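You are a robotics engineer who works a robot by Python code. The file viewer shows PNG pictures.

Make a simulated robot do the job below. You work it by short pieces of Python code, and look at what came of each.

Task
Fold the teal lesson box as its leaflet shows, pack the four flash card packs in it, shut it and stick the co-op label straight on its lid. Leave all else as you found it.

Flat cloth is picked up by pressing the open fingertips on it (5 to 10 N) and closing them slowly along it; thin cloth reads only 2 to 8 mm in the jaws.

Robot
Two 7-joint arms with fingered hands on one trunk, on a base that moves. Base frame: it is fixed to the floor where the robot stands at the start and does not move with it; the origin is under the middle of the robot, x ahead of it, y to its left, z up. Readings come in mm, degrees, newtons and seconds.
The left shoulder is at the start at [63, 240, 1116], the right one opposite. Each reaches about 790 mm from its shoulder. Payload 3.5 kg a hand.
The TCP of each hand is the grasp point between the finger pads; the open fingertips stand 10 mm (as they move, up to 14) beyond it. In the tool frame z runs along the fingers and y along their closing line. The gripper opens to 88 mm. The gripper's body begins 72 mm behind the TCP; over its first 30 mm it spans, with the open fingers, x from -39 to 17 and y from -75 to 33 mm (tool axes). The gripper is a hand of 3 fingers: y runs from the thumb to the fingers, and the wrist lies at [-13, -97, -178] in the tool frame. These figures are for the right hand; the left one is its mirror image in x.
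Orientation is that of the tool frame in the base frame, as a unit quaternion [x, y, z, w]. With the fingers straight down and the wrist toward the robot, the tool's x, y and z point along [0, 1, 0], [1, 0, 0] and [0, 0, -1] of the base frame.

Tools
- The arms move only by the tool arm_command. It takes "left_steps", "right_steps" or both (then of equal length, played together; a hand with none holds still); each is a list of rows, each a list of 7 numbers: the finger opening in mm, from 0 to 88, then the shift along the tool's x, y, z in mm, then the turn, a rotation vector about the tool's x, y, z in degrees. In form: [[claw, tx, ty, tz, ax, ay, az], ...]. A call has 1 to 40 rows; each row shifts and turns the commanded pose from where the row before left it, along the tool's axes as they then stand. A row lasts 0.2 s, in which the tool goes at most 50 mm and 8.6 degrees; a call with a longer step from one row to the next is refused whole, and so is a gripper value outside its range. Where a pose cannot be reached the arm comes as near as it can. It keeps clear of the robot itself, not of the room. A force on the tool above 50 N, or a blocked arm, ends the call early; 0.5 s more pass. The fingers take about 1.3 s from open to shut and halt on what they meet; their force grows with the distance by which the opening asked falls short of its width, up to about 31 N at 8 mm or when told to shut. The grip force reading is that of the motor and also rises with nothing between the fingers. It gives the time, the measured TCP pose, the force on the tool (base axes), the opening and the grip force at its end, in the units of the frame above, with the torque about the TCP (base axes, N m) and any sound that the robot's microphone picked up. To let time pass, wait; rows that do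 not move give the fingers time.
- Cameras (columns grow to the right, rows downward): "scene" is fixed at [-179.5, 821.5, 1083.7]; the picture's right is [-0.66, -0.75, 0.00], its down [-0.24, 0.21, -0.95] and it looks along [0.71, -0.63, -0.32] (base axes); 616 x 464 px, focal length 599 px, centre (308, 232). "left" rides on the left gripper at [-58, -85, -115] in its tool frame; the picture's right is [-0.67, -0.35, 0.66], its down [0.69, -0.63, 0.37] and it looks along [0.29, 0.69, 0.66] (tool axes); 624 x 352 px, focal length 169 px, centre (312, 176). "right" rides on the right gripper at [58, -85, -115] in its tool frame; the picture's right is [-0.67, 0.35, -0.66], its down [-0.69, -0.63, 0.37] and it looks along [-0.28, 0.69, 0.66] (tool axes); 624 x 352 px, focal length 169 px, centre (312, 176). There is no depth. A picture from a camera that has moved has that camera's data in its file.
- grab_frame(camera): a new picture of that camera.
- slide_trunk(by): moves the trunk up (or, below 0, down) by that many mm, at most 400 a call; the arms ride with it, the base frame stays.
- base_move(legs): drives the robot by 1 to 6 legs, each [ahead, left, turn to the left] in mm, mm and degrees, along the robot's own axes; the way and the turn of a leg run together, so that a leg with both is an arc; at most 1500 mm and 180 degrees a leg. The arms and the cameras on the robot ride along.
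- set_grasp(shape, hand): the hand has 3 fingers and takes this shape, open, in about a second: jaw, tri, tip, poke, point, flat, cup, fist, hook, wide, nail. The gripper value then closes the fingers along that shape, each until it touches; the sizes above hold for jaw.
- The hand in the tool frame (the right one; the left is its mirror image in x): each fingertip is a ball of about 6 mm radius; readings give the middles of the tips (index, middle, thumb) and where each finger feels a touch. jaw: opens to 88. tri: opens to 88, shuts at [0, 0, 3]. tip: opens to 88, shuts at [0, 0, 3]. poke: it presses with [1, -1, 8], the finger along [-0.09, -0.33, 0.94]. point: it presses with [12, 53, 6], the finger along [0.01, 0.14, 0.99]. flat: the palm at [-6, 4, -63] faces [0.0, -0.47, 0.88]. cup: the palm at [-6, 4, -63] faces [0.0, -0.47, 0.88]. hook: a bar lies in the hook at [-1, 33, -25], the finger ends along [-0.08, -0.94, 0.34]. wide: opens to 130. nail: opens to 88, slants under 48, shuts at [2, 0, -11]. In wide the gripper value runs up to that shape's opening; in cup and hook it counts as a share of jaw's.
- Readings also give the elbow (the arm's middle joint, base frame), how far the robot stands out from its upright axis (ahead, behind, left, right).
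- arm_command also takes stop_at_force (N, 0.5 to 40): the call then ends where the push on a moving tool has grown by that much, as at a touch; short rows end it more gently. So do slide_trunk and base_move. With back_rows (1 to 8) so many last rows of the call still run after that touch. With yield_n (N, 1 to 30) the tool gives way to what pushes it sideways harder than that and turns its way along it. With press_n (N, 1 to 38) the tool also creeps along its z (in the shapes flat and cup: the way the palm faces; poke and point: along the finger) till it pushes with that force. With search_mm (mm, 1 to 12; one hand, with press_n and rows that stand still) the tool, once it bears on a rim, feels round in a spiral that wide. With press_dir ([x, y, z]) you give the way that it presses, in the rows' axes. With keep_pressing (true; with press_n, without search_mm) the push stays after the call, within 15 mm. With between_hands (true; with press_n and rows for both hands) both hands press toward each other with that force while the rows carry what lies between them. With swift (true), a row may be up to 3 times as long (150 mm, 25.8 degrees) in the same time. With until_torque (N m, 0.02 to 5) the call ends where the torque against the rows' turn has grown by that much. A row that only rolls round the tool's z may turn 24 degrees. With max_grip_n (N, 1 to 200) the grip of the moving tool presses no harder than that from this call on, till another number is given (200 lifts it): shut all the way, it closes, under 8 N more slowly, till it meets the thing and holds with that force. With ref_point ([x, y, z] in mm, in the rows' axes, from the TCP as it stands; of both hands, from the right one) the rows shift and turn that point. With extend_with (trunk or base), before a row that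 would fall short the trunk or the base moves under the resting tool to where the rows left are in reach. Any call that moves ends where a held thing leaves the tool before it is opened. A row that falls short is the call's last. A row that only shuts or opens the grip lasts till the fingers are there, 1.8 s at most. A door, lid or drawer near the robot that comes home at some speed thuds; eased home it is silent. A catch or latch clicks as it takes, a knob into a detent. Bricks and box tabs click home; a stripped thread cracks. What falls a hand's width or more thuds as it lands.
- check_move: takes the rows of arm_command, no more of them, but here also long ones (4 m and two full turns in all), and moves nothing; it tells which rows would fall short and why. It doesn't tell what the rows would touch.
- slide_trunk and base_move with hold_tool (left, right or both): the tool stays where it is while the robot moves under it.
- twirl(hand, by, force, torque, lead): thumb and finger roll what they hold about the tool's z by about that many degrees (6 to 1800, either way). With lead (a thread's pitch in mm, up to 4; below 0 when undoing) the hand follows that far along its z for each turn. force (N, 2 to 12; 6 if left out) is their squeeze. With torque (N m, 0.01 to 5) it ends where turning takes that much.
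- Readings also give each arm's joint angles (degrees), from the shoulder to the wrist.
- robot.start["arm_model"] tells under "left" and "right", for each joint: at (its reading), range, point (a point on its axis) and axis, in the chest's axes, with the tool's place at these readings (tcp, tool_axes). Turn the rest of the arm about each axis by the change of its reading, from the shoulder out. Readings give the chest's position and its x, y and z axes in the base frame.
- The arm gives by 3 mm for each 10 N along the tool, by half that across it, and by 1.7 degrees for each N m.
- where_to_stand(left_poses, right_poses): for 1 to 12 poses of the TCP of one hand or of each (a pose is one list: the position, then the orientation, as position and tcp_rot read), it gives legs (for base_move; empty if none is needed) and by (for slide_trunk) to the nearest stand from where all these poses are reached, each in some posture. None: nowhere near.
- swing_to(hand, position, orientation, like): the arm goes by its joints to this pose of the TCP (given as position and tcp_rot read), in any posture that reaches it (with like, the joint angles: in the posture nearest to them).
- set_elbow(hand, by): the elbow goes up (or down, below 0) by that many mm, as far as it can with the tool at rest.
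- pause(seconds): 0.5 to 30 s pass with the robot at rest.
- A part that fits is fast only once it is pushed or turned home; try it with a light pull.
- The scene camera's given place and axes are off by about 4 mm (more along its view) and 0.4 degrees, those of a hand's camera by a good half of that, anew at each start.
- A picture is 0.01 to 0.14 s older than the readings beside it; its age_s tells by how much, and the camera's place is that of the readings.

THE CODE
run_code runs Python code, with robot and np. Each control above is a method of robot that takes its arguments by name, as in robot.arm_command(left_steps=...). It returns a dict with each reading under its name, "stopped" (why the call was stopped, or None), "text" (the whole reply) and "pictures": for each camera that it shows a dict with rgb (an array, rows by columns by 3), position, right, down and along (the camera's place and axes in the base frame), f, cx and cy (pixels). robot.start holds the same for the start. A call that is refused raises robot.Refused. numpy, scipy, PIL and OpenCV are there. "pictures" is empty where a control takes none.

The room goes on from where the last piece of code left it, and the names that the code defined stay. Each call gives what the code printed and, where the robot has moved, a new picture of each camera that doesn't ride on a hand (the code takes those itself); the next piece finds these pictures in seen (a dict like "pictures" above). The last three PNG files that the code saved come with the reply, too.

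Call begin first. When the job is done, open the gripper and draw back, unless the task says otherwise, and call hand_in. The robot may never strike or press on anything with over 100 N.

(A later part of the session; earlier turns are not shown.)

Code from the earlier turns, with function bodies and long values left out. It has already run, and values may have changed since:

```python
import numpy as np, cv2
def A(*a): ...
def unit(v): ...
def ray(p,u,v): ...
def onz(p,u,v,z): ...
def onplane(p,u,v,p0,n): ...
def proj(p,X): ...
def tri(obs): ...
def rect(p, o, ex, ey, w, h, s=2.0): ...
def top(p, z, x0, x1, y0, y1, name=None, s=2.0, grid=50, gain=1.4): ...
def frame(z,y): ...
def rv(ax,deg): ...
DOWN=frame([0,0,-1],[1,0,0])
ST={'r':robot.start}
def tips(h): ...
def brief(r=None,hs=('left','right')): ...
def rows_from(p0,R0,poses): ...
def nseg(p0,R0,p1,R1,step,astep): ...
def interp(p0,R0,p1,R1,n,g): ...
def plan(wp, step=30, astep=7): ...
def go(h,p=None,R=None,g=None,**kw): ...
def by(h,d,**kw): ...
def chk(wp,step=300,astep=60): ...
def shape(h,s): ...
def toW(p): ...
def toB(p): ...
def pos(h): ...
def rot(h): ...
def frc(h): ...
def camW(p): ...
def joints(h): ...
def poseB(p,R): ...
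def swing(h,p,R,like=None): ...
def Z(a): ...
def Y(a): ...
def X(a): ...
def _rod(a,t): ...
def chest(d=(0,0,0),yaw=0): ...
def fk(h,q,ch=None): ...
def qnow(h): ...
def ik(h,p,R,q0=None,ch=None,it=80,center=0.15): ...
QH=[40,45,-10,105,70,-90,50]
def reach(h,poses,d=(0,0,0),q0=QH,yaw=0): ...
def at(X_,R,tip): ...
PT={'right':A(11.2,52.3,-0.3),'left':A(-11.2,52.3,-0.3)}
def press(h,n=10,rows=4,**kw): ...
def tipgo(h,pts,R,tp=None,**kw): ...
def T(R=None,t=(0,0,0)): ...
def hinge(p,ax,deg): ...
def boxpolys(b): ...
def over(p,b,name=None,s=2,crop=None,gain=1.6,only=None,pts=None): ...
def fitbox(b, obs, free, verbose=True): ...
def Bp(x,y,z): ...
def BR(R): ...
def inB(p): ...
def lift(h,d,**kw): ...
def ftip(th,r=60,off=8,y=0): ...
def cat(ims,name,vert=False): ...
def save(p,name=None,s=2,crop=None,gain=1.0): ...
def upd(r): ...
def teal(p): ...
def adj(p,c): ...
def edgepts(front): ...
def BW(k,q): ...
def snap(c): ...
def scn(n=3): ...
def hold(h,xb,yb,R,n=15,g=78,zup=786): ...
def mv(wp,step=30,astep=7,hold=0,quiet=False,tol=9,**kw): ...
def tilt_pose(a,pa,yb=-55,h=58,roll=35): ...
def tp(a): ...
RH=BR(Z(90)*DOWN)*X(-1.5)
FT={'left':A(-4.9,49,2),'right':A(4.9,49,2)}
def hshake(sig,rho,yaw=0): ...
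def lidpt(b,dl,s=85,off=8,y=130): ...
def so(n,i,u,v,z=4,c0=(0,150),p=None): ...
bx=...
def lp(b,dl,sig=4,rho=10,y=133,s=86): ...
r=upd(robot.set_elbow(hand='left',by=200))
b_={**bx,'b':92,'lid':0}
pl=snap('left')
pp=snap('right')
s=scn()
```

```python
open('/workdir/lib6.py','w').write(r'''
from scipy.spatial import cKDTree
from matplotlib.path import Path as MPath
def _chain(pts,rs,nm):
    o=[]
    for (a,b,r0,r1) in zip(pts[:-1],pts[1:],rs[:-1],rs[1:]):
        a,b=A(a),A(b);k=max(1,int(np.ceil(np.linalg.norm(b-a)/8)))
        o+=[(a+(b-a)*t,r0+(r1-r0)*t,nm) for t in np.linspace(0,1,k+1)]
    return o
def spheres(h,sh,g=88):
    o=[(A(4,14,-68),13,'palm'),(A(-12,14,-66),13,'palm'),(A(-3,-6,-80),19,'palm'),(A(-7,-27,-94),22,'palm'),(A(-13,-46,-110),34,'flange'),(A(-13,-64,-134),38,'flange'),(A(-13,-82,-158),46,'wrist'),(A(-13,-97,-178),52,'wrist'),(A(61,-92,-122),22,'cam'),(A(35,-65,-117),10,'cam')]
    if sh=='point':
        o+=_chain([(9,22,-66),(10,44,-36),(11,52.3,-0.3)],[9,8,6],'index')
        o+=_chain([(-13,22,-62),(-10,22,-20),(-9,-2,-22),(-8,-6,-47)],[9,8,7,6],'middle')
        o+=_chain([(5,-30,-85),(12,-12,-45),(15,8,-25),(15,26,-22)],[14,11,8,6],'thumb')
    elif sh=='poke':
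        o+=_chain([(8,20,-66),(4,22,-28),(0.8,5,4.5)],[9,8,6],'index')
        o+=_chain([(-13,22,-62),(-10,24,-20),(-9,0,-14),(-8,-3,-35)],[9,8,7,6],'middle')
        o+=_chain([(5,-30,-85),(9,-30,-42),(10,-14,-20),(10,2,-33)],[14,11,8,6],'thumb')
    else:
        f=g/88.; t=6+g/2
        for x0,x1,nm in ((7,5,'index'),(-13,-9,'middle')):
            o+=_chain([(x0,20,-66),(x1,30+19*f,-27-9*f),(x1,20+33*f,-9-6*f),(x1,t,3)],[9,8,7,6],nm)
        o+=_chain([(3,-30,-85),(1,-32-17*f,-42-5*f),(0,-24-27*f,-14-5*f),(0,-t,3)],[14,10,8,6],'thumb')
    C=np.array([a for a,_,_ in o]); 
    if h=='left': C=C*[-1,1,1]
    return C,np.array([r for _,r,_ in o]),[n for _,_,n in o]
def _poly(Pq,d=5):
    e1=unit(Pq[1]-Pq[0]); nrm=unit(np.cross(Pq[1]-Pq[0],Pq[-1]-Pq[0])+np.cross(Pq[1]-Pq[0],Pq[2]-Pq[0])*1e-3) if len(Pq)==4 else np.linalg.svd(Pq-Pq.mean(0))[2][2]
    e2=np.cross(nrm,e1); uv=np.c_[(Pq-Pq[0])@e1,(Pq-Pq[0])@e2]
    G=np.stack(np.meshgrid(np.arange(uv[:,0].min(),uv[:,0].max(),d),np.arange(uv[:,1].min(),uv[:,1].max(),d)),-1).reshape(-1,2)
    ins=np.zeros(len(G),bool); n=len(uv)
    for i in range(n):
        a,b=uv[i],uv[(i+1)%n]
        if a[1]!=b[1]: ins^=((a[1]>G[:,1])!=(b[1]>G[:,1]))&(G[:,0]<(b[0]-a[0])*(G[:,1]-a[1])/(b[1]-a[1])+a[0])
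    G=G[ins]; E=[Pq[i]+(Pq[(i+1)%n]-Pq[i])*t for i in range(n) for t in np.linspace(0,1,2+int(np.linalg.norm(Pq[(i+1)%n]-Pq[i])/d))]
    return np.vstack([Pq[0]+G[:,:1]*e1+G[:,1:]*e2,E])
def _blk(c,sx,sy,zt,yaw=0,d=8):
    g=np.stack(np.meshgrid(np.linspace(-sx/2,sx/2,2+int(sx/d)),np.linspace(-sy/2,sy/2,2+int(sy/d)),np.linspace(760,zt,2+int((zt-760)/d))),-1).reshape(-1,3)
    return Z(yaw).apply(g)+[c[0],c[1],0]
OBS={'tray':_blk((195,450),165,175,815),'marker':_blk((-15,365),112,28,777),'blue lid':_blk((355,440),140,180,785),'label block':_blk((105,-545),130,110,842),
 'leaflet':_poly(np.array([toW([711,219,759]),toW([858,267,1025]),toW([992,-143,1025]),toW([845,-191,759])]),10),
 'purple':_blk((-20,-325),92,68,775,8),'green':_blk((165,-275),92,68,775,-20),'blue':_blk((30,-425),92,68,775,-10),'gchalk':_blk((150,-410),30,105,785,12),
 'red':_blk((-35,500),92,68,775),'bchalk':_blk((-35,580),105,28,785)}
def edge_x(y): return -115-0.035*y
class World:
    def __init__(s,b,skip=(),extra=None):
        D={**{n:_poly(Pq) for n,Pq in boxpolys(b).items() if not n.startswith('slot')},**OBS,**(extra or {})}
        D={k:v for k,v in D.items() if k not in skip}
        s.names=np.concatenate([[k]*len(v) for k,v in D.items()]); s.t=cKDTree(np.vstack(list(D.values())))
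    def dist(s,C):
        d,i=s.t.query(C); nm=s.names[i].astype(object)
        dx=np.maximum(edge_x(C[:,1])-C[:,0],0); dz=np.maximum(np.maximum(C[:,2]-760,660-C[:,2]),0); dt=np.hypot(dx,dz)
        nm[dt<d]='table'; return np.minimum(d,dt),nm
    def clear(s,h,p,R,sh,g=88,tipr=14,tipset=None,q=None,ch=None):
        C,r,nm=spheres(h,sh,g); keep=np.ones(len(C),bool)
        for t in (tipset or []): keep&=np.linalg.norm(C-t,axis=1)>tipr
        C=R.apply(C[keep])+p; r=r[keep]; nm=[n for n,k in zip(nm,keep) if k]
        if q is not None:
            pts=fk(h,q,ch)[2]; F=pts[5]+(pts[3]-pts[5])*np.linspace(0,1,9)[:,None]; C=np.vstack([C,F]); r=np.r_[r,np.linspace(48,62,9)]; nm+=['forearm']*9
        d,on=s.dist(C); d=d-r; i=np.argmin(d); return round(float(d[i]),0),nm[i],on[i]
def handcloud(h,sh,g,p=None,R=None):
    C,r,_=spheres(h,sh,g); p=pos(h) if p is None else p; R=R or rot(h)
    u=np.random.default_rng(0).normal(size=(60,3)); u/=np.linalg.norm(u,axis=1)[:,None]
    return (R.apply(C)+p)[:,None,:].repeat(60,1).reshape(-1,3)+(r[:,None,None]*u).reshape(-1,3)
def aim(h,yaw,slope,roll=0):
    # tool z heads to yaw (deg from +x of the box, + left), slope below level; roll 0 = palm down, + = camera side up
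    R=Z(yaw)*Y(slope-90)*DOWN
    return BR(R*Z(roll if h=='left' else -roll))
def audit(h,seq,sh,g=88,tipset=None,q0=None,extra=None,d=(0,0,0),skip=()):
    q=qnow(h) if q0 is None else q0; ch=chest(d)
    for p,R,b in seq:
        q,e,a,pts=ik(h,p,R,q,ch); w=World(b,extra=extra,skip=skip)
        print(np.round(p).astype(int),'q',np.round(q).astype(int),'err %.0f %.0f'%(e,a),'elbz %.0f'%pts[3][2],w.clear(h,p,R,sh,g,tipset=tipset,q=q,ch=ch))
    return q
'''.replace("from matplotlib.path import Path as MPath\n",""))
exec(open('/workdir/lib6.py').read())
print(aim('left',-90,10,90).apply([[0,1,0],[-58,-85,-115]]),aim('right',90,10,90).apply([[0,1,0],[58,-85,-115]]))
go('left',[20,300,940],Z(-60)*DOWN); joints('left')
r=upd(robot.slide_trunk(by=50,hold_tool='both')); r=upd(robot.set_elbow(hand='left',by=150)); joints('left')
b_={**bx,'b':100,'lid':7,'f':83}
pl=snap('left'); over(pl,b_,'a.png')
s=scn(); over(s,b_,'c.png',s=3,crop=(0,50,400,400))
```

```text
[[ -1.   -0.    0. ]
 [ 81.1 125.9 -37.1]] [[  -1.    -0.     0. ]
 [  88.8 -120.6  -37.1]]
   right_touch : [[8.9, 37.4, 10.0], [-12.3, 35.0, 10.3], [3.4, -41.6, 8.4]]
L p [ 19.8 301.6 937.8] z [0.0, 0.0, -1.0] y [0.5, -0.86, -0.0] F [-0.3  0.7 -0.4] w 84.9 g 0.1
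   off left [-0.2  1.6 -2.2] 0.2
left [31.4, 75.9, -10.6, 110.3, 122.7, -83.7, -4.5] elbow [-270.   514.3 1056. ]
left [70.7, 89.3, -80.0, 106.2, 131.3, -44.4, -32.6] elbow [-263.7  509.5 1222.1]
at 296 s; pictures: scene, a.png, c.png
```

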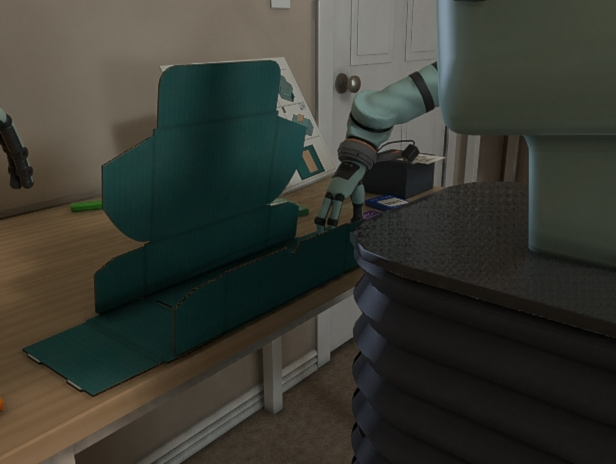

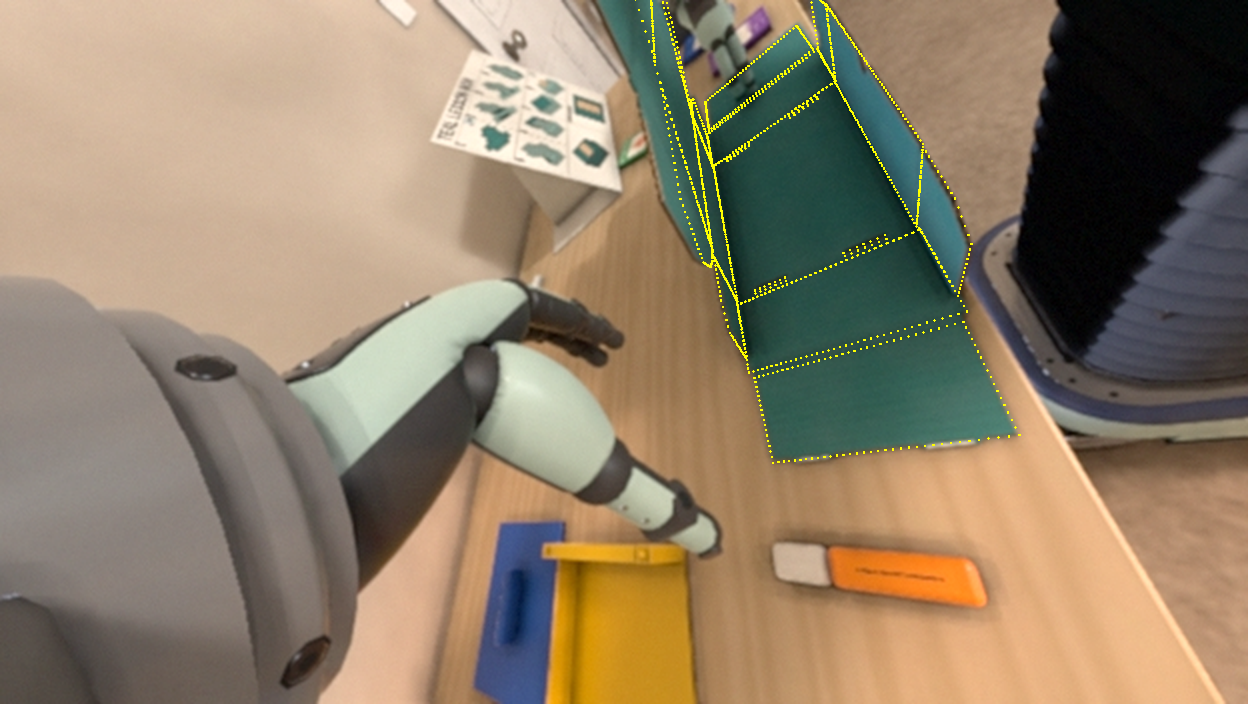

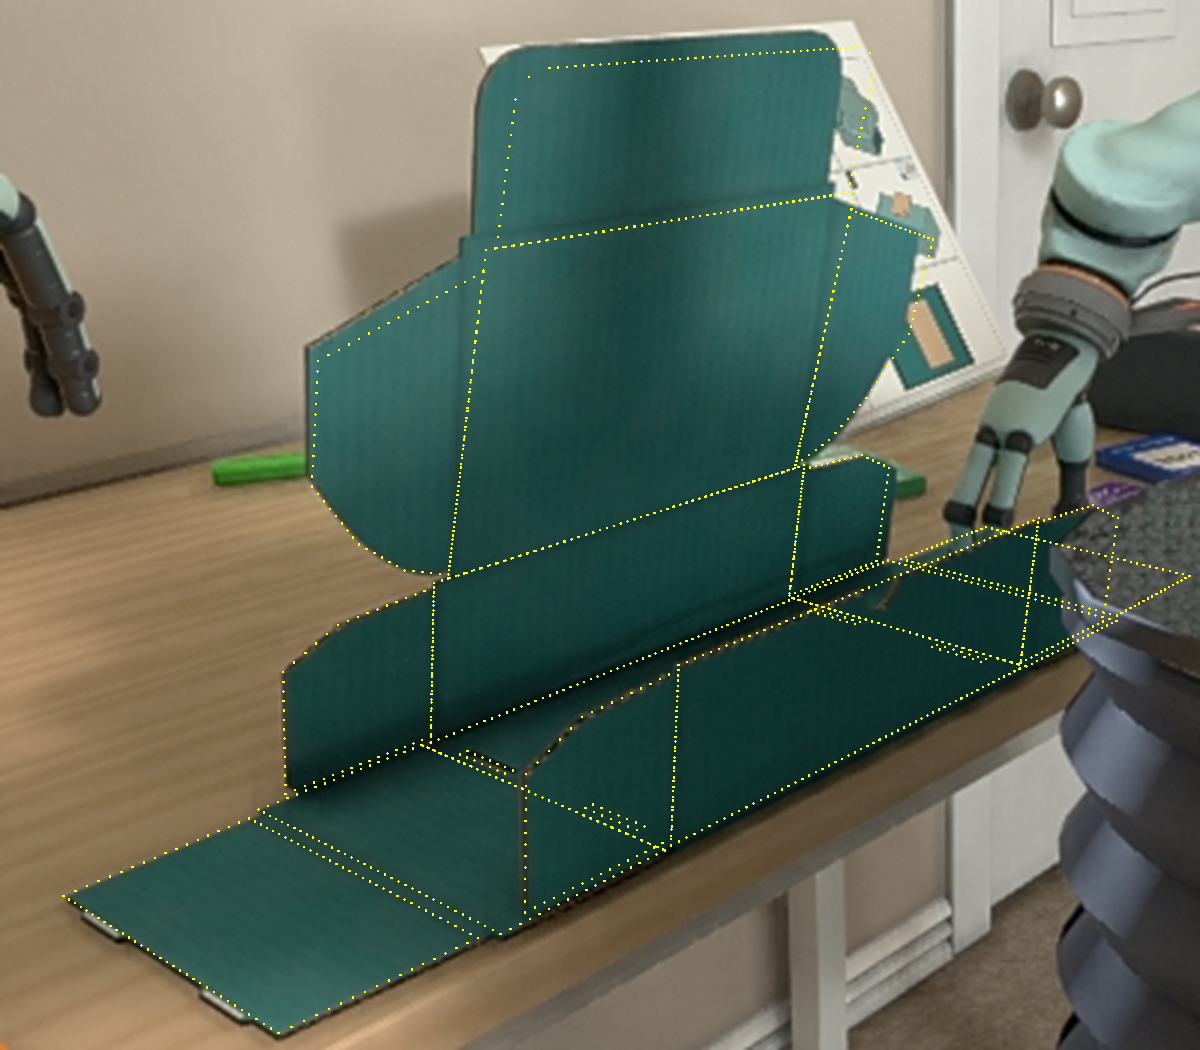

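```python
def aim(h,yaw,slope,roll=0):
    R=Z(yaw)*Y(slope-90)*DOWN
    return BR(R*Z(-roll if h=='left' else roll))
bx.update(b=100,lid=1,f=83,dl=5)
shape('left','point'); print(ST['r']['left_fingertips'])
def btip(th,y=70,r=64,side=-1):
    t=np.radians(th); return Bp(74.5+r*np.cos(t)+side*7.5*np.sin(t),y,761.5+r*np.sin(t)-side*7.5*np.cos(t))
R=aim('left',-50,65,10)
seq=[(at(Bp(20,200,870),R,PT['left']),R,bx),(at(Bp(25,70,835),R,PT['left']),R,bx),(at(btip(100),R,PT['left']),R,bx),(at(btip(85),R,PT['left']),R,{**bx,'b':85})]
audit('left',seq,'point',tipset=[PT['left']],extra={'rh':handcloud('right','jaw',60)})
```

```text
[[-12.5, 54.5, -1.1], [7.4, -6.3, -43.4], [-15.9, 29.4, -23.2]]
[-48 255 847] q [ 32  88 -70 121 104  14 -39] err 0 0 elbz 1150 (40.0, 'index', 'dl')
[-39 125 812] q [  60   65 -101  121  131   41  -75] err 0 0 elbz 1109 (33.0, 'flange', 'efl')
[ -8 126 800] q [  62   62 -101  113  130   37  -69] err 0 0 elbz 1106 (5.0, 'index', 'b')
[  9 127 803] q [  64   61 -102  111  130   35  -66] err 0 0 elbz 1112 (7.0, 'index', 'b')
at 297 s; pictures: scene
```

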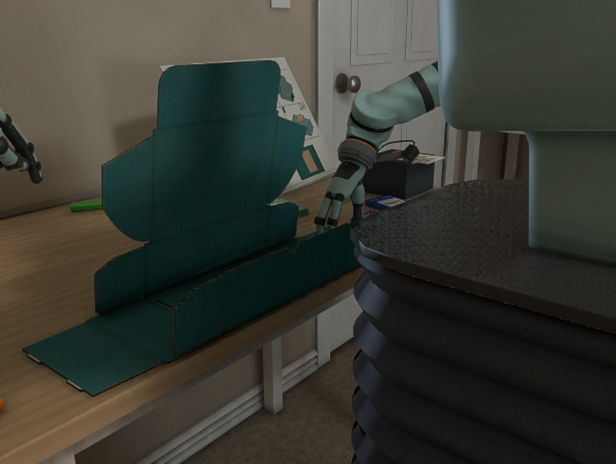

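```python
PT['left']=A(-12.2,54,-1)
mv({'left':[s_[:2] for s_ in seq[:2]]},quiet=True)
r=tipgo('left',[btip(104),btip(95),btip(87)],R,step=4,hold=2,quiet=True); print(r['left_mean force'],r.get('left_touch'),inB(tips('left')[0])); joints('left')
s=scn(); a=over(s,{**bx,'b':87},s=2.5,crop=(40,50,340,380))
r=tipgo('left',[btip(100),Bp(20,90,850),Bp(0,230,890)],R,step=12,quiet=True)
r=upd(robot.set_elbow(hand='left',by=150))
s=scn(); b=over(s,{**bx,'b':90},s=2.5,crop=(40,50,340,380)); cat([a,b],'a.png')
```

```text
[-0.53, -0.81, 0.19] [[-9.0, 56.6, 4.0], None, None] [ 70.3  71.  823.6]
left [49.1, 62.4, -84.2, 111.1, 141.7, 27.6, -82.1] elbow [-216.9  461.5 1077.3]
at 311 s; pictures: scene, a.png
```

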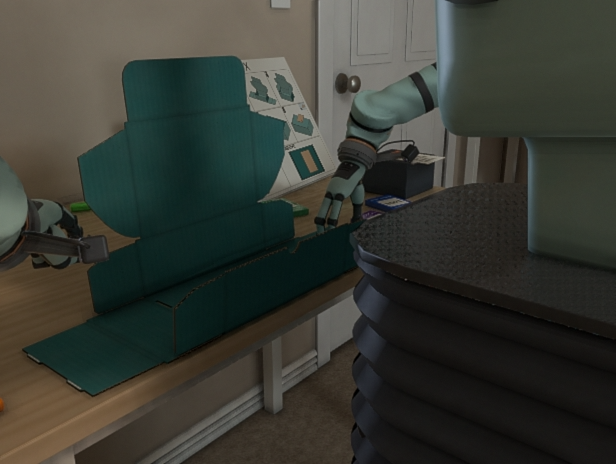

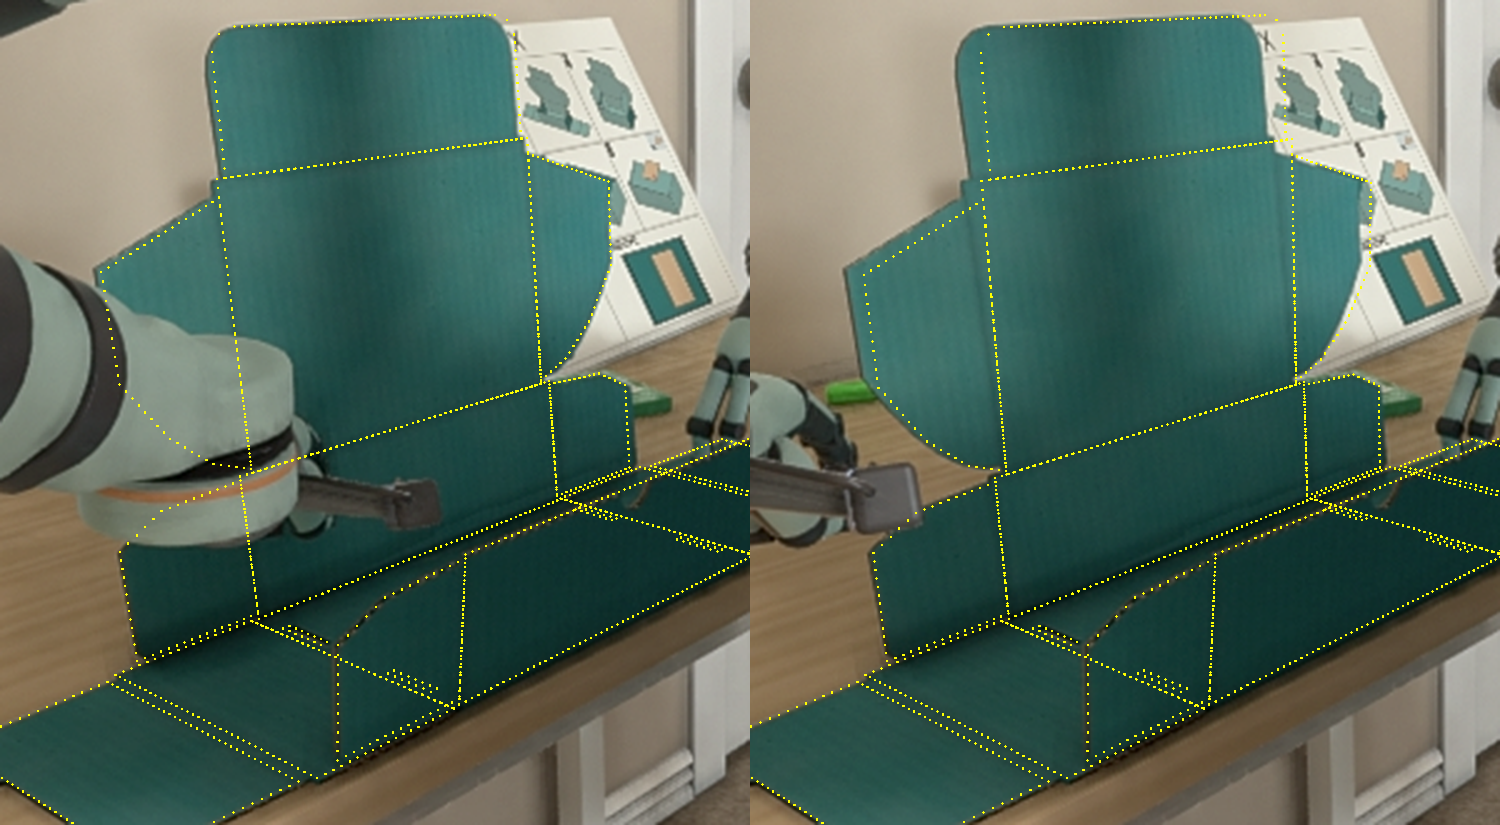

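```python
bx.update(b=87,lid=0)
lift('right',18)
RH=BR(Z(90)*DOWN)*X(-1.0)
go('right',Bp(0,-30,790),RH,g=78,step=25,quiet=True)
hold('right',0,-30,RH,n=18); joints('right')
def ftip(th,r=60,off=8,y=0):
    t=np.radians(th); return Bp(-74.5-r*np.cos(t)-off*np.sin(t),y,761.5+r*np.sin(t)-off*np.cos(t))
def etip(sx,sy,al,r=54,z=790,off=7.5):
    a=np.radians(al); return Bp(sx*(74.5-r*np.sin(a)+off*np.cos(a)),sy*(112.5+r*np.cos(a)+off*np.sin(a)),z)
ex={'rh':handcloud('right','jaw',78)}
R=aim('left',-55,62,10)
print('front'); audit('left',[(at(ftip(t,y=60),R,PT['left']),R,{**bx,'f':max(t,83)}) for t in (70,90,110,128)],'point',tipset=[PT['left']],extra=ex)
print('ear fl'); seq=[]
for al,yw in ((-15,-60),(0,-60),(40,-70),(80,-80),(120,-85)):
    R=aim('left',yw,65,10); seq.append((at(etip(-1,1,al),R,PT['left']),R,{**bx,'f':90,'efl':max(al,0)}))
audit('left',seq,'point',tipset=[PT['left']],extra=ex)
print('ear bl'); seq=[]
for al,yw in ((-15,-108),(0,-108),(40,-100),(80,-85),(120,-85)):
    R=aim('left',yw,62,15); seq.append((at(etip(1,1,al),R,PT['left']),R,{**bx,'f':90,'efl':83,'ebl':max(al,0)}))
audit('left',seq,'point',tipset=[PT['left']],extra=ex)
```

```text
time_s: 311.4
left_position: [355.1, 649.8, 866.7]
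left_tcp_rot: [0.848, 0.485, 0.076, 0.201]
left_force: [0.5, -0.1, -1.1]
left_moment: [-0.02, 0.0, 0.0]
left_gripper_width: 0.0
left_grasp_force: 0.0
left_shape: point
left_fingertips: [[-10.5, 52.1, 0.3], [7.6, -6.0, -47.9], [-15.0, 26.4, -22.5]]
left_joint angles: [88.5, 93.3, -139.2, 124.5, 81.0, 36.7, -23.4]
left_elbow: [116.9, 846.6, 1239.7]
right_position: [473.9, 164.7, 781.7]
right_tcp_rot: [-0.089, 0.996, 0.012, 0.001]
right_force: [-0.5, 1.1, 0.5]
right_moment: [0.04, 0.0, 0.01]
right_gripper_width: 60.5
right_grasp_force: 0.1
right_shape: jaw
right_fingertips: [[5.0, 35.5, 2.7], [-9.1, 36.0, 2.9], [0.0, -37.3, 3.0]]
right_joint angles: [52.4, 63.7, -72.1, 94.9, 125.8, -51.9, -58.2]
right_elbow: [323.6, -117.4, 1088.4]
right joints allow a turn about the tool's z of: [30.0, -200.0]
trunk travel left (down, up): [-249.0, 205.0]
robot x, y, heading: [25.3, 312.1, 7.9]
stands out: [496.0, 250.0, 592.0, 535.0]
chest position: [33.2, 313.4, 1173.0]
chest axes: [[0.9843, 0.1347, -0.1143], [-0.1356, 0.9908, -0.0004], [0.1132, 0.0159, 0.9934]]
Traceback (most recent call last):
  File "code54", line 3, in <module>
    lift('right',18)
    ~~~~^^^^^^^^^^^^
  File "code21", line 8, in lift
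    r=go(h,tgt,quiet=True,**kw)
  File "code31", line 9, in mv
    print(r['text']); raise RuntimeError('fell short %s %s'%(h,pos(h)-tg[h]))
                      ^^^^^^^^^^^^^^^^^^^^^^^^^^^^^^^^^^^^^^^^^^^^^^^^^^^^^^^
RuntimeError: fell short right [-0.2 -0.8 -9.2]
at 311 s; pictures: scene
```

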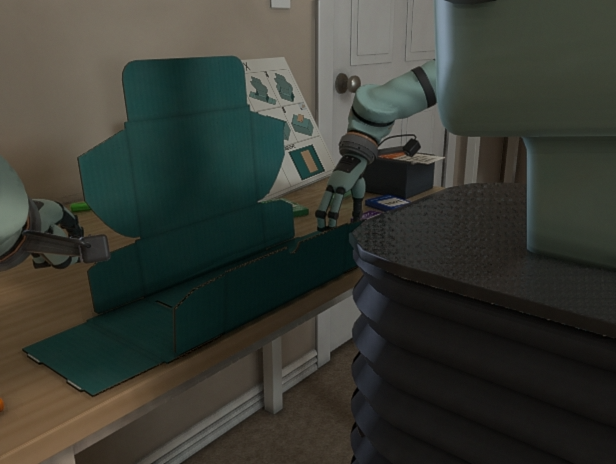

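```python
def lift(h,d,**kw):
    tgt=pos(h)+A(0,0,d)
    for i in range(3):
        r=go(h,tgt,quiet=True,tol=16 if i==0 else 9,**kw)
        if not r['stopped'] and np.linalg.norm(pos(h)-tgt)<4: break
    return r
lift('right',9)
RH=BR(Z(90)*DOWN)*X(-1.0)
go('right',Bp(0,-30,790),RH,g=78,step=25,quiet=True)
hold('right',0,-30,RH,n=18); joints('right')
def ftip(th,r=60,off=8,y=0):
    t=np.radians(th); return Bp(-74.5-r*np.cos(t)-off*np.sin(t),y,761.5+r*np.sin(t)-off*np.cos(t))
def etip(sx,sy,al,r=54,z=790,off=7.5):
    a=np.radians(al); return Bp(sx*(74.5-r*np.sin(a)+off*np.cos(a)),sy*(112.5+r*np.cos(a)+off*np.sin(a)),z)
PT['left']=A(-11,52.5,0)
ex={'rh':handcloud('right','jaw',78)}
R=aim('left',-55,62,10)
print('front'); audit('left',[(at(ftip(t,y=60),R,PT['left']),R,{**bx,'f':max(t,83)}) for t in (70,90,110,128)],'point',tipset=[PT['left']],extra=ex)
print('ear fl'); seq=[]
for al,yw in ((-15,-60),(0,-60),(40,-70),(80,-80),(120,-85)):
    R=aim('left',yw,65,10); seq.append((at(etip(-1,1,al),R,PT['left']),R,{**bx,'f':90,'efl':max(al,0)}))
audit('left',seq,'point',tipset=[PT['left']],extra=ex)
print('ear bl'); seq=[]
for al,yw in ((-15,-108),(0,-108),(40,-100),(80,-85),(120,-85)):
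    R=aim('left',yw,62,15); seq.append((at(etip(1,1,al),R,PT['left']),R,{**bx,'f':90,'efl':83,'ebl':max(al,0)}))
audit('left',seq,'point',tipset=[PT['left']],extra=ex)
```

```text
STOPPED: stopped in row 7 (right hand): the force on the tool changed by as much as was asked; the commanded pose now lies on the row's line, as far along as the tool got
   right_touch : [None, [-8.0, 47.3, 9.7], [-0.6, -45.8, 8.3]]
R p [-27.2 -12.1 772.7] z [-0.0, 0.02, -1.0] y [-0.03, 1.0, 0.02] F [-0.4  0.1  1.8] w 78.8 g 0.1
   off right [ 2.9  0.9 12.7] 0.1
   right_touch : [None, [-7.7, 46.4, 9.8], [2.9, -52.5, 6.7]]
R p [-27.4 -13.8 771.3] z [0.01, 0.02, -1.0] y [-0.03, 1.0, 0.02] F [ 1.3 -1.8 19.4] w 73.7 g 0.1
[[ -3.   14.3 769.4]
 [ 11.7  14.6 769.3]
 [  2.4 -78.4 769.2]]
right [64.1, 38.0, -82.3, 91.5, 99.0, -41.8, -25.0] elbow [-128.8 -355.8 1055.8]
front
[-162  113  790] q [ 31  67 -89 131 115  43 -87] err 0 0 elbz 1046 (19.0, 'index', 'f')
[-142  113  796] q [ 36  68 -90 130 118  42 -85] err 0 0 elbz 1056 (7.0, 'index', 'f')
[-121  114  795] q [ 40  67 -91 128 119  40 -82] err 0 0 elbz 1061 (10.0, 'middle', 'f')
[-104  115  789] q [ 42  66 -91 124 119  38 -79] err 0 0 elbz 1061 (8.0, 'middle', 'f')
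ear fl
[-156  219  767] q [ 10  79 -63 120  70  15 -29] err 0 0 elbz 1086 (19.0, 'index', 'efl')
[-142  223  767] q [  5  76 -55 118  53  10 -10] err 0 0 elbz 1075 (6.0, 'index', 'efl')
[-98 220 767] q [ 28  76 -72 109  14  18  31] err 0 0 elbz 1088 (9.0, 'index', 'efl')
[-66 193 767] q [ 37  70 -74 101 -17  26  56] err 0 0 elbz 1074 (10.0, 'index', 'efl')
[-62 157 767] q [ 39  65 -74  99 -30  27  68] err 0 0 elbz 1058 (8.0, 'index', 'efl')
ear bl
[ 70 229 765] q [ 60  30 -74  11 -60 110  27] err 3 1 elbz 1025 (5.0, 'flange', 'tray')
[ 56 232 765] q [ 56  37 -68  26 -62 102  34] err 0 0 elbz 1025 (1.0, 'index', 'ebl')
[ 13 224 765] q [ 43  53 -61  63 -53  73  55] err 0 0 elbz 1027 (7.0, 'index', 'ebl')
[-21 194 765] q [ 32  61 -59  87 -40  40  71] err 0 0 elbz 1031 (10.0, 'index', 'ebl')
[-18 156 765] q [ 37  59 -65  90 -37  33  74] err 0 0 elbz 1030 (9.0, 'thumb', 'efl')
at 318 s; pictures: scene
```

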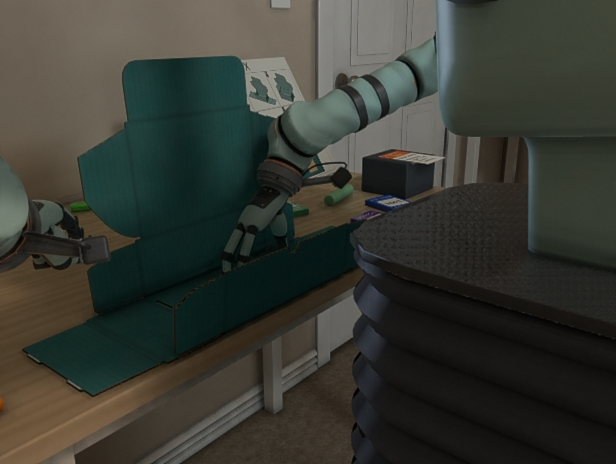

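```python
d=(0,0,-30)
R=aim('left',-55,72,10)
print('front'); audit('left',[(at(ftip(t,y=60),R,PT['left']),R,{**bx,'f':max(t,83)}) for t in (70,90,110,128)],'point',tipset=[PT['left']],extra=ex,q0=QH,d=d)
print('ear fl'); seq=[]
for al,yw in ((-15,-50),(0,-50),(40,-60),(80,-75),(120,-85)):
    R=aim('left',yw,76,10); seq.append((at(etip(-1,1,al),R,PT['left']),R,{**bx,'f':90,'efl':max(al,0)}))
audit('left',seq,'point',tipset=[PT['left']],extra=ex,q0=QH,d=d)
for sl,ro,y0 in ((76,10,-112),(76,25,-95),(70,35,-90)):
  print('ear bl',sl,ro,y0); seq=[]
  for al,yw in ((-15,y0),(0,y0),(40,-90),(80,-85),(120,-85)):
    R=aim('left',yw,sl,ro if al<60 else 10); seq.append((at(etip(1,1,al,r=58 if al<20 else 54,z=795),R,PT['left']),R,{**bx,'f':90,'efl':83,'ebl':max(al,0)}))
  audit('left',seq,'point',tipset=[PT['left']],extra=ex,q0=QH,d=d)
```

```text
front
[-165  116  799] q [-10  46 -32 141  35 -50  23] err 0 0 elbz 924 (18.0, 'index', 'f')
[-145  116  805] q [ -2  51 -36 140  33 -49  32] err 0 0 elbz 938 (6.0, 'index', 'f')
[-124  117  804] q [  4  53 -38 137  34 -48  35] err 0 0 elbz 945 (10.0, 'index', 'f')
[-106  117  797] q [  7  54 -40 133  35 -46  35] err 0 0 elbz 946 (12.0, 'middle', 'f')
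ear fl
[-165  217  777] q [-21  58 -18 136  46 -36  13] err 0 0 elbz 988 (19.0, 'index', 'efl')
[-152  221  777] q [-14  67 -25 135  36 -30  27] err 0 0 elbz 1015 (5.0, 'index', 'efl')
[-107  219  777] q [ 11  78 -46 126  49 -18  17] err 0 0 elbz 1057 (7.0, 'index', 'efl')
[-71 196 777] q [  65   78 -103  116   35    5   28] err 0 0 elbz 1129 (8.0, 'index', 'efl')
[-62 160 777] q [  72   70 -108  111    1   10   59] err 0 0 elbz 1130 (6.0, 'index', 'efl')
ear bl 76 10 -112
[ 80 235 782] q [  49   29  -10   43  124 -122  -57] err 0 0 elbz 974 (15.0, 'index', 'ebl')
[ 65 238 782] q [  46   33  -15   51  129 -119  -55] err 0 0 elbz 967 (1.0, 'index', 'ebl')
[ 10 229 782] q [ 23  43 -15  87 117 -87 -42] err 0 0 elbz 932 (3.0, 'index', 'ebl')
[-17 199 782] q [ 19  46 -19  99 110 -74 -36] err 0 0 elbz 934 (7.0, 'index', 'ebl')
[-14 162 782] q [ 22  45 -26 101 105 -68 -32] err 0 0 elbz 935 (8.0, 'index', 'ebl')
ear bl 76 25 -95
[ 51 238 782] q [ 28  39 -12  79 112 -87 -36] err 0 0 elbz 931 (8.0, 'thumb', 'ebl')
[ 36 241 782] q [ 25  41 -12  83 113 -85 -35] err 0 0 elbz 931 (-4.0, 'index', 'ebl')
[ -4 227 782] q [ 17  46 -15  97 107 -73 -29] err 0 0 elbz 934 (3.0, 'index', 'ebl')
[-17 199 782] q [ 19  46 -20  99 110 -73 -36] err 0 0 elbz 935 (7.0, 'index', 'ebl')
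[-14 162 782] q [ 22  45 -26 101 105 -68 -32] err 0 0 elbz 935 (8.0, 'index', 'ebl')
ear bl 70 35 -90
[ 38 232 778] q [ 20  38  -9  88 106 -74 -27] err 0 0 elbz 914 (4.0, 'thumb', 'ebl')
[ 23 236 778] q [ 17  39  -9  91 106 -74 -26] err 0 0 elbz 914 (-4.0, 'index', 'ebl')
[-13 223 778] q [ 11  43 -12 100 104 -67 -24] err 0 0 elbz 920 (3.0, 'index', 'ebl')
[-17 197 777] q [ 16  40 -14  95 114 -77 -42] err 0 0 elbz 914 (9.0, 'index', 'ebl')
[-14 160 777] q [ 18  39 -19  97 109 -72 -39] err 0 0 elbz 912 (10.0, 'index', 'ebl')
at 318 s; pictures: none, as the robot has not moved
```

```python
r=upd(robot.slide_trunk(by=-25,hold_tool='both'))
R=aim('left',-55,72,10)
r=upd(robot.set_elbow(hand='left',by=-230)); joints('left')
tipgo('left',[Bp(-60,220,900),Bp(-115,110,885)],R,quiet=True); joints('left')
press('right',18)
tipgo('left',[ftip(65,y=65,r=75),ftip(72,y=62)],R,step=15,quiet=True); joints('left')
r=tipgo('left',[ftip(t,y=62) for t in (85,100,110,120,127)],R,step=5,hold=3,quiet=True); print(r['left_mean force'],r.get('left_touch'),r.get('right_touch'),inB(tips('left')[0]))
pp=snap('right'); a=over(pp,{**bx,'f':127},s=1.2)
r=tipgo('left',[ftip(t,y=62) for t in (115,100,85,70)],R,step=7,hold=2,quiet=True)
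pp=snap('right'); b=over(pp,{**bx,'f':89},s=1.2); cat([a,b],'a.png')
```

```text
left [-7.5, 95.3, -24.2, 127.7, 71.0, 6.3, -1.3] elbow [-373.4  536.6 1157.4]
time_s: 323.5
left_position: [285.2, 591.0, 875.4]
left_tcp_rot: [0.878, 0.453, 0.046, 0.149]
left_force: [-0.8, 0.1, 0.3]
left_moment: [0.01, 0.0, 0.02]
left_gripper_width: 0.0
left_grasp_force: 0.1
left_shape: point
left_fingertips: [[-10.5, 52.1, 0.3], [7.6, -6.0, -47.9], [-15.0, 26.4, -22.5]]
left_joint angles: [-27.2, 81.8, -2.0, 142.9, 60.0, -21.0, 12.9]
left_elbow: [-43.2, 844.0, 1111.3]
left hand out of reach, approached as far as the arm can: row 4 (row 4: joint 4 at its end (1 is at the shoulder); short by 5.0 mm and 0.0 degrees)
right_position: [438.4, 360.0, 771.5]
right_tcp_rot: [-0.083, 0.996, 0.011, -0.001]
right_force: [0.8, -2.0, 20.8]
right_still pressing with: 18
right_moment: [-0.12, -0.07, -0.08]
right_gripper_width: 77.3
right_grasp_force: 0.0
right_shape: jaw
right_fingertips: [[5.6, 45.2, 2.9], [-9.2, 44.4, 3.1], [0.2, -44.8, 3.3]]
right_touch: [-, [-7.9, 47.8, 9.7], [2.3, -49.7, 7.1]]
right_joint angles: [67.2, 40.6, -82.1, 96.2, 97.8, -42.8, -20.0]
right_elbow: [394.4, -1.6, 1046.8]
left joints allow a turn about the tool's z of: [10.0, 0.0]
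trunk travel left (down, up): [-224.0, 230.0]
robot x, y, heading: [25.3, 312.1, 7.9]
stands out: [484.0, 250.0, 610.0, 424.0]
chest position: [37.1, 313.5, 1152.2]
chest axes: [[0.9817, 0.1343, -0.1347], [-0.1357, 0.9908, -0.0007], [0.1334, 0.019, 0.9909]]
Traceback (most recent call last):
  File "code57", line 5, in <module>
    tipgo('left',[Bp(-60,220,900),Bp(-115,110,885)],R,quiet=True); joints('left')
    ~~~~~^^^^^^^^^^^^^^^^^^^^^^^^^^^^^^^^^^^^^^^^^^^^^^^^^^^^^^^^
  File "code31", line 9, in mv
    print(r['text']); raise RuntimeError('fell short %s %s'%(h,pos(h)-tg[h]))
                      ^^^^^^^^^^^^^^^^^^^^^^^^^^^^^^^^^^^^^^^^^^^^^^^^^^^^^^^
RuntimeError: fell short left [30.5 71.1  7. ]
at 323 s; pictures: scene
```

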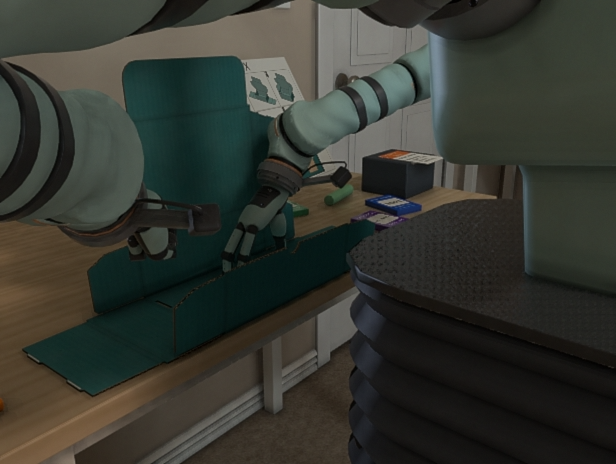

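```python
def basexy(): r=ST['r']['robot x, y, heading']; return toW([r[0],r[1],0])[:2],round(r[2]-7.8,1)
r=upd(robot.base_move(legs=[[-70,0,0]],hold_tool='both')); brief(r); print(basexy())
press('right',18)
tipgo('left',[Bp(-115,110,875)],R,quiet=True); joints('left')
tipgo('left',[ftip(65,y=65,r=75),ftip(72,y=62)],R,step=15,quiet=True); joints('left')
r=tipgo('left',[ftip(t,y=62) for t in (85,100,110,120,127)],R,step=5,hold=3,quiet=True); print(r['left_mean force'],r.get('left_touch'),r.get('right_touch'),inB(tips('left')[0]))
pp=snap('right'); a=over(pp,{**bx,'f':127},s=1.2)
r=tipgo('left',[ftip(t,y=62) for t in (115,100,85,70)],R,step=7,hold=2,quiet=True)
pp=snap('right'); b=over(pp,{**bx,'f':89},s=1.2); cat([a,b],'a.png')
```

```text
right_touch : [None, [-8.2, 47.4, 10.2], [1.8, -49.7, 6.9]]
L p [-149.7  237.1  874.3] z [0.18, -0.25, -0.95] y [0.7, -0.65, 0.3] F [-0.5  0.2 -0.1] w 0.0 g 0.1
R p [-27.9 -13.2 771.4] z [0.0, 0.02, -1.0] y [-0.03, 1.0, 0.02] F [ 4.2 -1.  17.1] w 77.3 g 0.1
(array([-514.3,   -0.7]), 0.1)
   right_touch : [None, [-8.1, 47.2, 10.0], [3.1, -51.4, 7.8]]
R p [-27.4 -13.2 771.3] z [0.01, 0.02, -1.0] y [-0.03, 1.0, 0.02] F [ 4.7 -0.8 17.6] w 74.9 g 0.0
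left [0.5, 63.4, -22.5, 141.2, 52.3, -45.8, 28.2] elbow [-454.7  499.8 1000.8]
left [4.0, 47.9, -33.3, 131.8, 41.1, -48.2, 25.2] elbow [-445.1  444.3  933.1]
[-3.29, 0.06, 0.97] [[-8.8, 59.0, 4.2], None, None] [None, [-7.6, 47.1, 10.1], [3.2, -51.4, 6.3]] [-45.4  60.3 816.7]
at 338 s; pictures: scene, a.png
```

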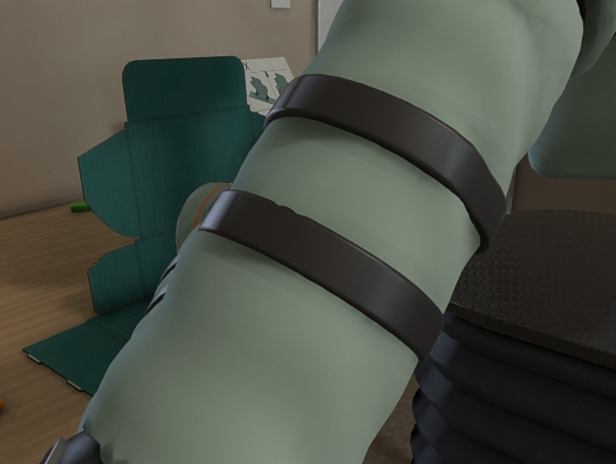

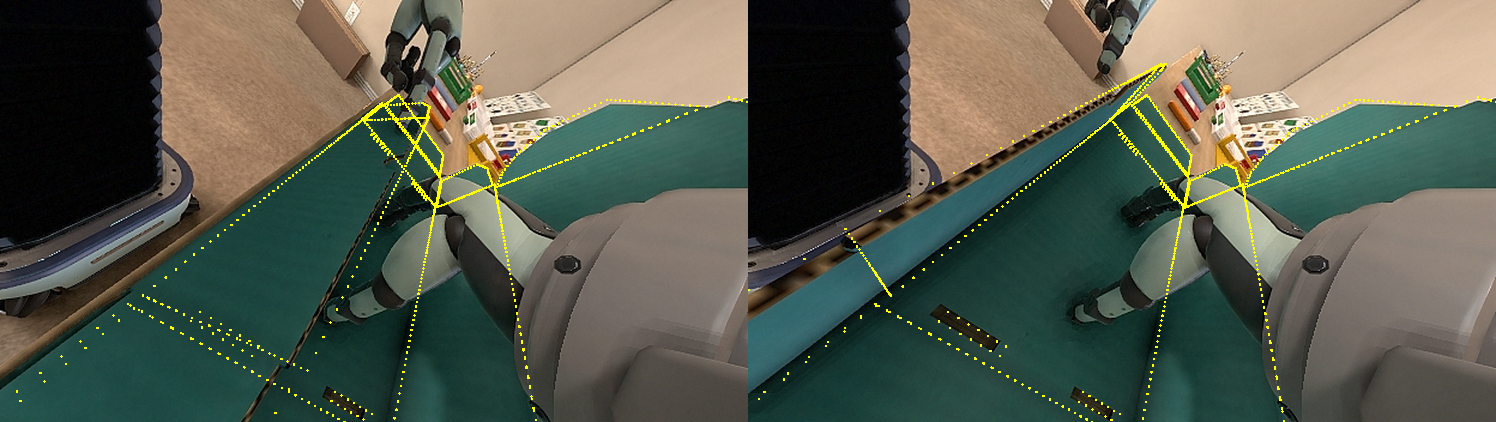

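```python
bx['f']=90
def ear_stroke(h,sx,sy,als,yaws,slope=76,roll=10,r=54,z=788,**kw):
    wp=[]
    for al in als:
        R=aim(h,np.interp(al,yaws[0],yaws[1]),slope,roll); wp.append((at(etip(sx,sy,al,r=r,z=z),R,PT[h]),R))
    return mv({h:wp},**kw)
YF=([0,40,80,120],[-50,-60,-75,-85])
ear_stroke('left',-1,1,[-22],YF,z=800,quiet=True,step=20); joints('left')
r=ear_stroke('left',-1,1,[-8,5,20,35,50],YF,quiet=True,step=5,astep=3,hold=2); print(r['left_mean force'],r.get('left_touch'))
pp=snap('right'); a=over(pp,{**bx,'efl':50},s=3,crop=(230,20,430,200))
r=ear_stroke('left',-1,1,[65,80,95,108,120],YF,z=784,quiet=True,step=5,astep=3,hold=3); print(r['left_mean force'],r.get('left_touch'),inB(tips('left')[0]))
pp=snap('right'); b=over(pp,{**bx,'efl':120},s=3,crop=(230,20,430,200))
r=ear_stroke('left',-1,1,[105,90,75,60],YF,z=786,quiet=True,step=6,astep=3)
tipgo('left',[Bp(0,190,850)],aim('left',-85,76,10),quiet=True)
pp=snap('right'); d_=over(pp,{**bx,'efl':83},s=3,crop=(230,20,430,200)); cat([a,b,d_],'a.png')
pl=snap('left'); over(pl,{**bx,'efl':83},'b.png')
```

```text
left [-3.9, 62.8, -26.1, 129.5, 46.7, -35.7, 21.7] elbow [-472.9  496.2  998.8]
[-1.67, 0.82, 0.46] [[-9.0, 57.5, 4.1], None, None]
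[0.2, 0.63, 0.28] [[-15.0, 57.3, 4.0], None, None] [-23.4  91.8 783.2]
at 352 s; pictures: scene, a.png, b.png
```

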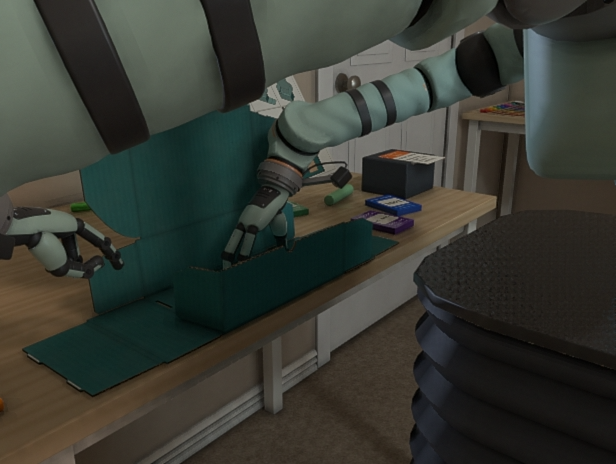

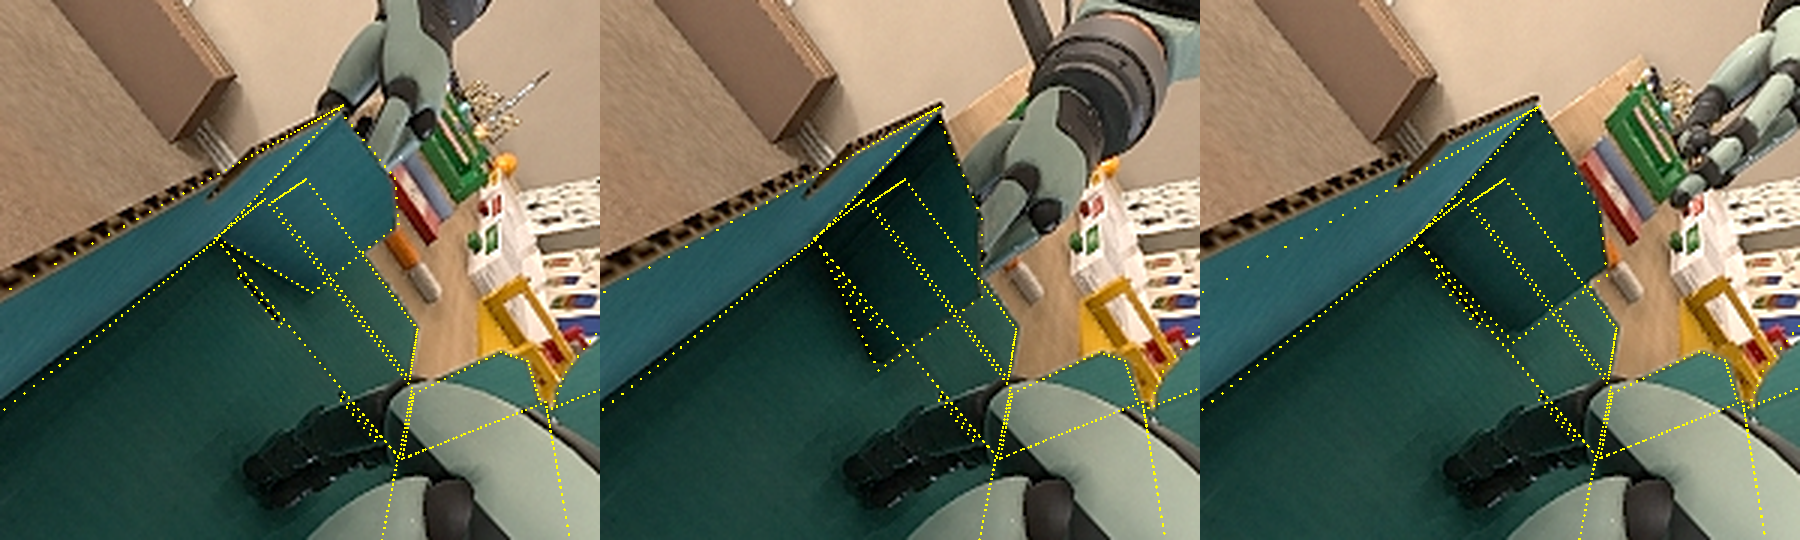

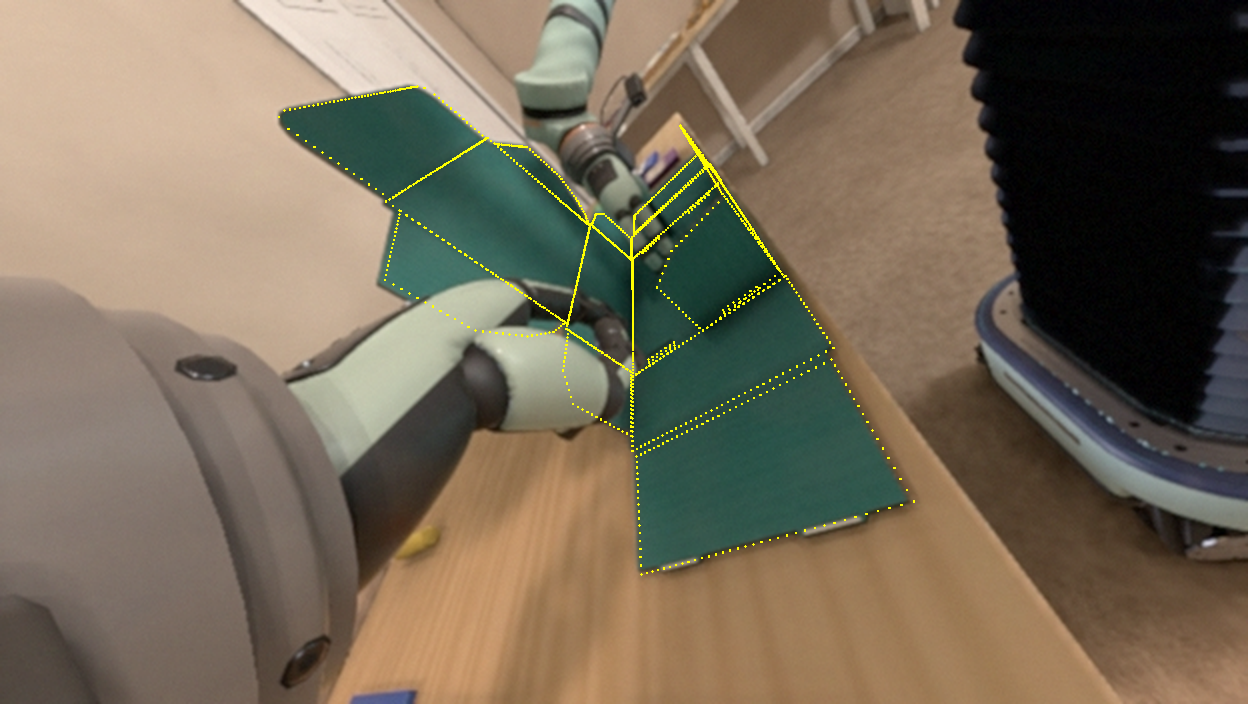

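```python
bx.update(efl=83,f=93)
r=upd(robot.base_move(legs=[[65,0,0]],hold_tool='both')); brief(r); print(basexy()); press('right',18)
ex={'rh':handcloud('right','jaw',78)}
YB=([0,40,80,120],[-116,-102,-88,-85])
seq=[]
R=aim('left',-100,76,0); seq.append((at(Bp(60,215,815),R,PT['left']),R,bx))
R=aim('left',-116,76,0); seq.append((at(Bp(100,205,805),R,PT['left']),R,bx))
for al in (-16,0,20,40,80,120):
    R=aim('left',np.interp(al,*YB),76,0); seq.append((at(etip(1,1,al,r=56,z=795),R,PT['left']),R,{**bx,'ebl':max(al,0)}))
audit('left',seq,'point',tipset=[PT['left']],extra=ex)
chk({'left':[s_[:2] for s_ in seq]})
```

```text
right_touch : [None, [-8.5, 45.7, 9.5], [3.2, -50.5, 6.3]]
L p [-43.7 258.9 836.5] z [0.03, -0.24, -0.97] y [0.29, -0.93, 0.24] F [ 0.1 -0.1  0.8] w 80.4 g 0.2
R p [-28.  -12.6 771.5] z [0.0, 0.02, -1.0] y [-0.03, 1.0, 0.02] F [ 4.7 -0.9 18.1] w 75.0 g 0.2
(array([-451.5,   -2.8]), 0.2)
   right_touch : [None, [-7.9, 45.6, 10.5], [2.9, -51.1, 7.2]]
R p [-27.9 -12.7 771.5] z [0.01, 0.03, -1.0] y [-0.03, 1.0, 0.03] F [ 6.7 -1.2 20.3] w 75.0 g 0.0
[ 40 283 802] q [  39   43  -17   62  136 -114  -57] err 0 0 elbz 977 (36.0, 'index', 'ebl')
[ 93 267 792] q [  70   26   41    5   67 -131  -84] err 12 3 elbz 1063 (32.0, 'index', 'ebl')
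[ 92 226 782] q [  69   19   47   11   63 -133  -80] err 3 1 elbz 1044 (17.0, 'index', 'ebl')
[ 77 230 782] q [  70   22   47    5   62 -131  -83] err 3 1 elbz 1054 (2.0, 'index', 'ebl')
[ 52 232 782] q [  68   23   46    5   67 -131  -79] err 19 6 elbz 1046 (3.0, 'index', 'ebl')
[ 28 227 782] q [  66   23   43    5   73 -131  -76] err 37 10 elbz 1037 (5.0, 'index', 'ebl')
[ -7 199 782] q [  62   22   37    5   82 -126  -71] err 68 20 elbz 1020 (2.0, 'forearm', 'tray')
[ -7 161 782] q [  63   18   32    5   84 -120  -70] err 74 22 elbz 1018 (8.0, 'index', 'ebl')
left hand would fall short: row 2, 3 (row 2: the arm is stretched; short by 11.0 mm and 3.0 degrees; another posture of the arm reaches the last pose; with extend_with the robot looks for a place from which the rows are in reach)
left fingertips at the last pose, as now bent (base frame): [[438.0, 483.0, 796.0], [439.0, 554.0, 828.0], [426.0, 512.0, 811.0]]
at 355 s; pictures: scene
```

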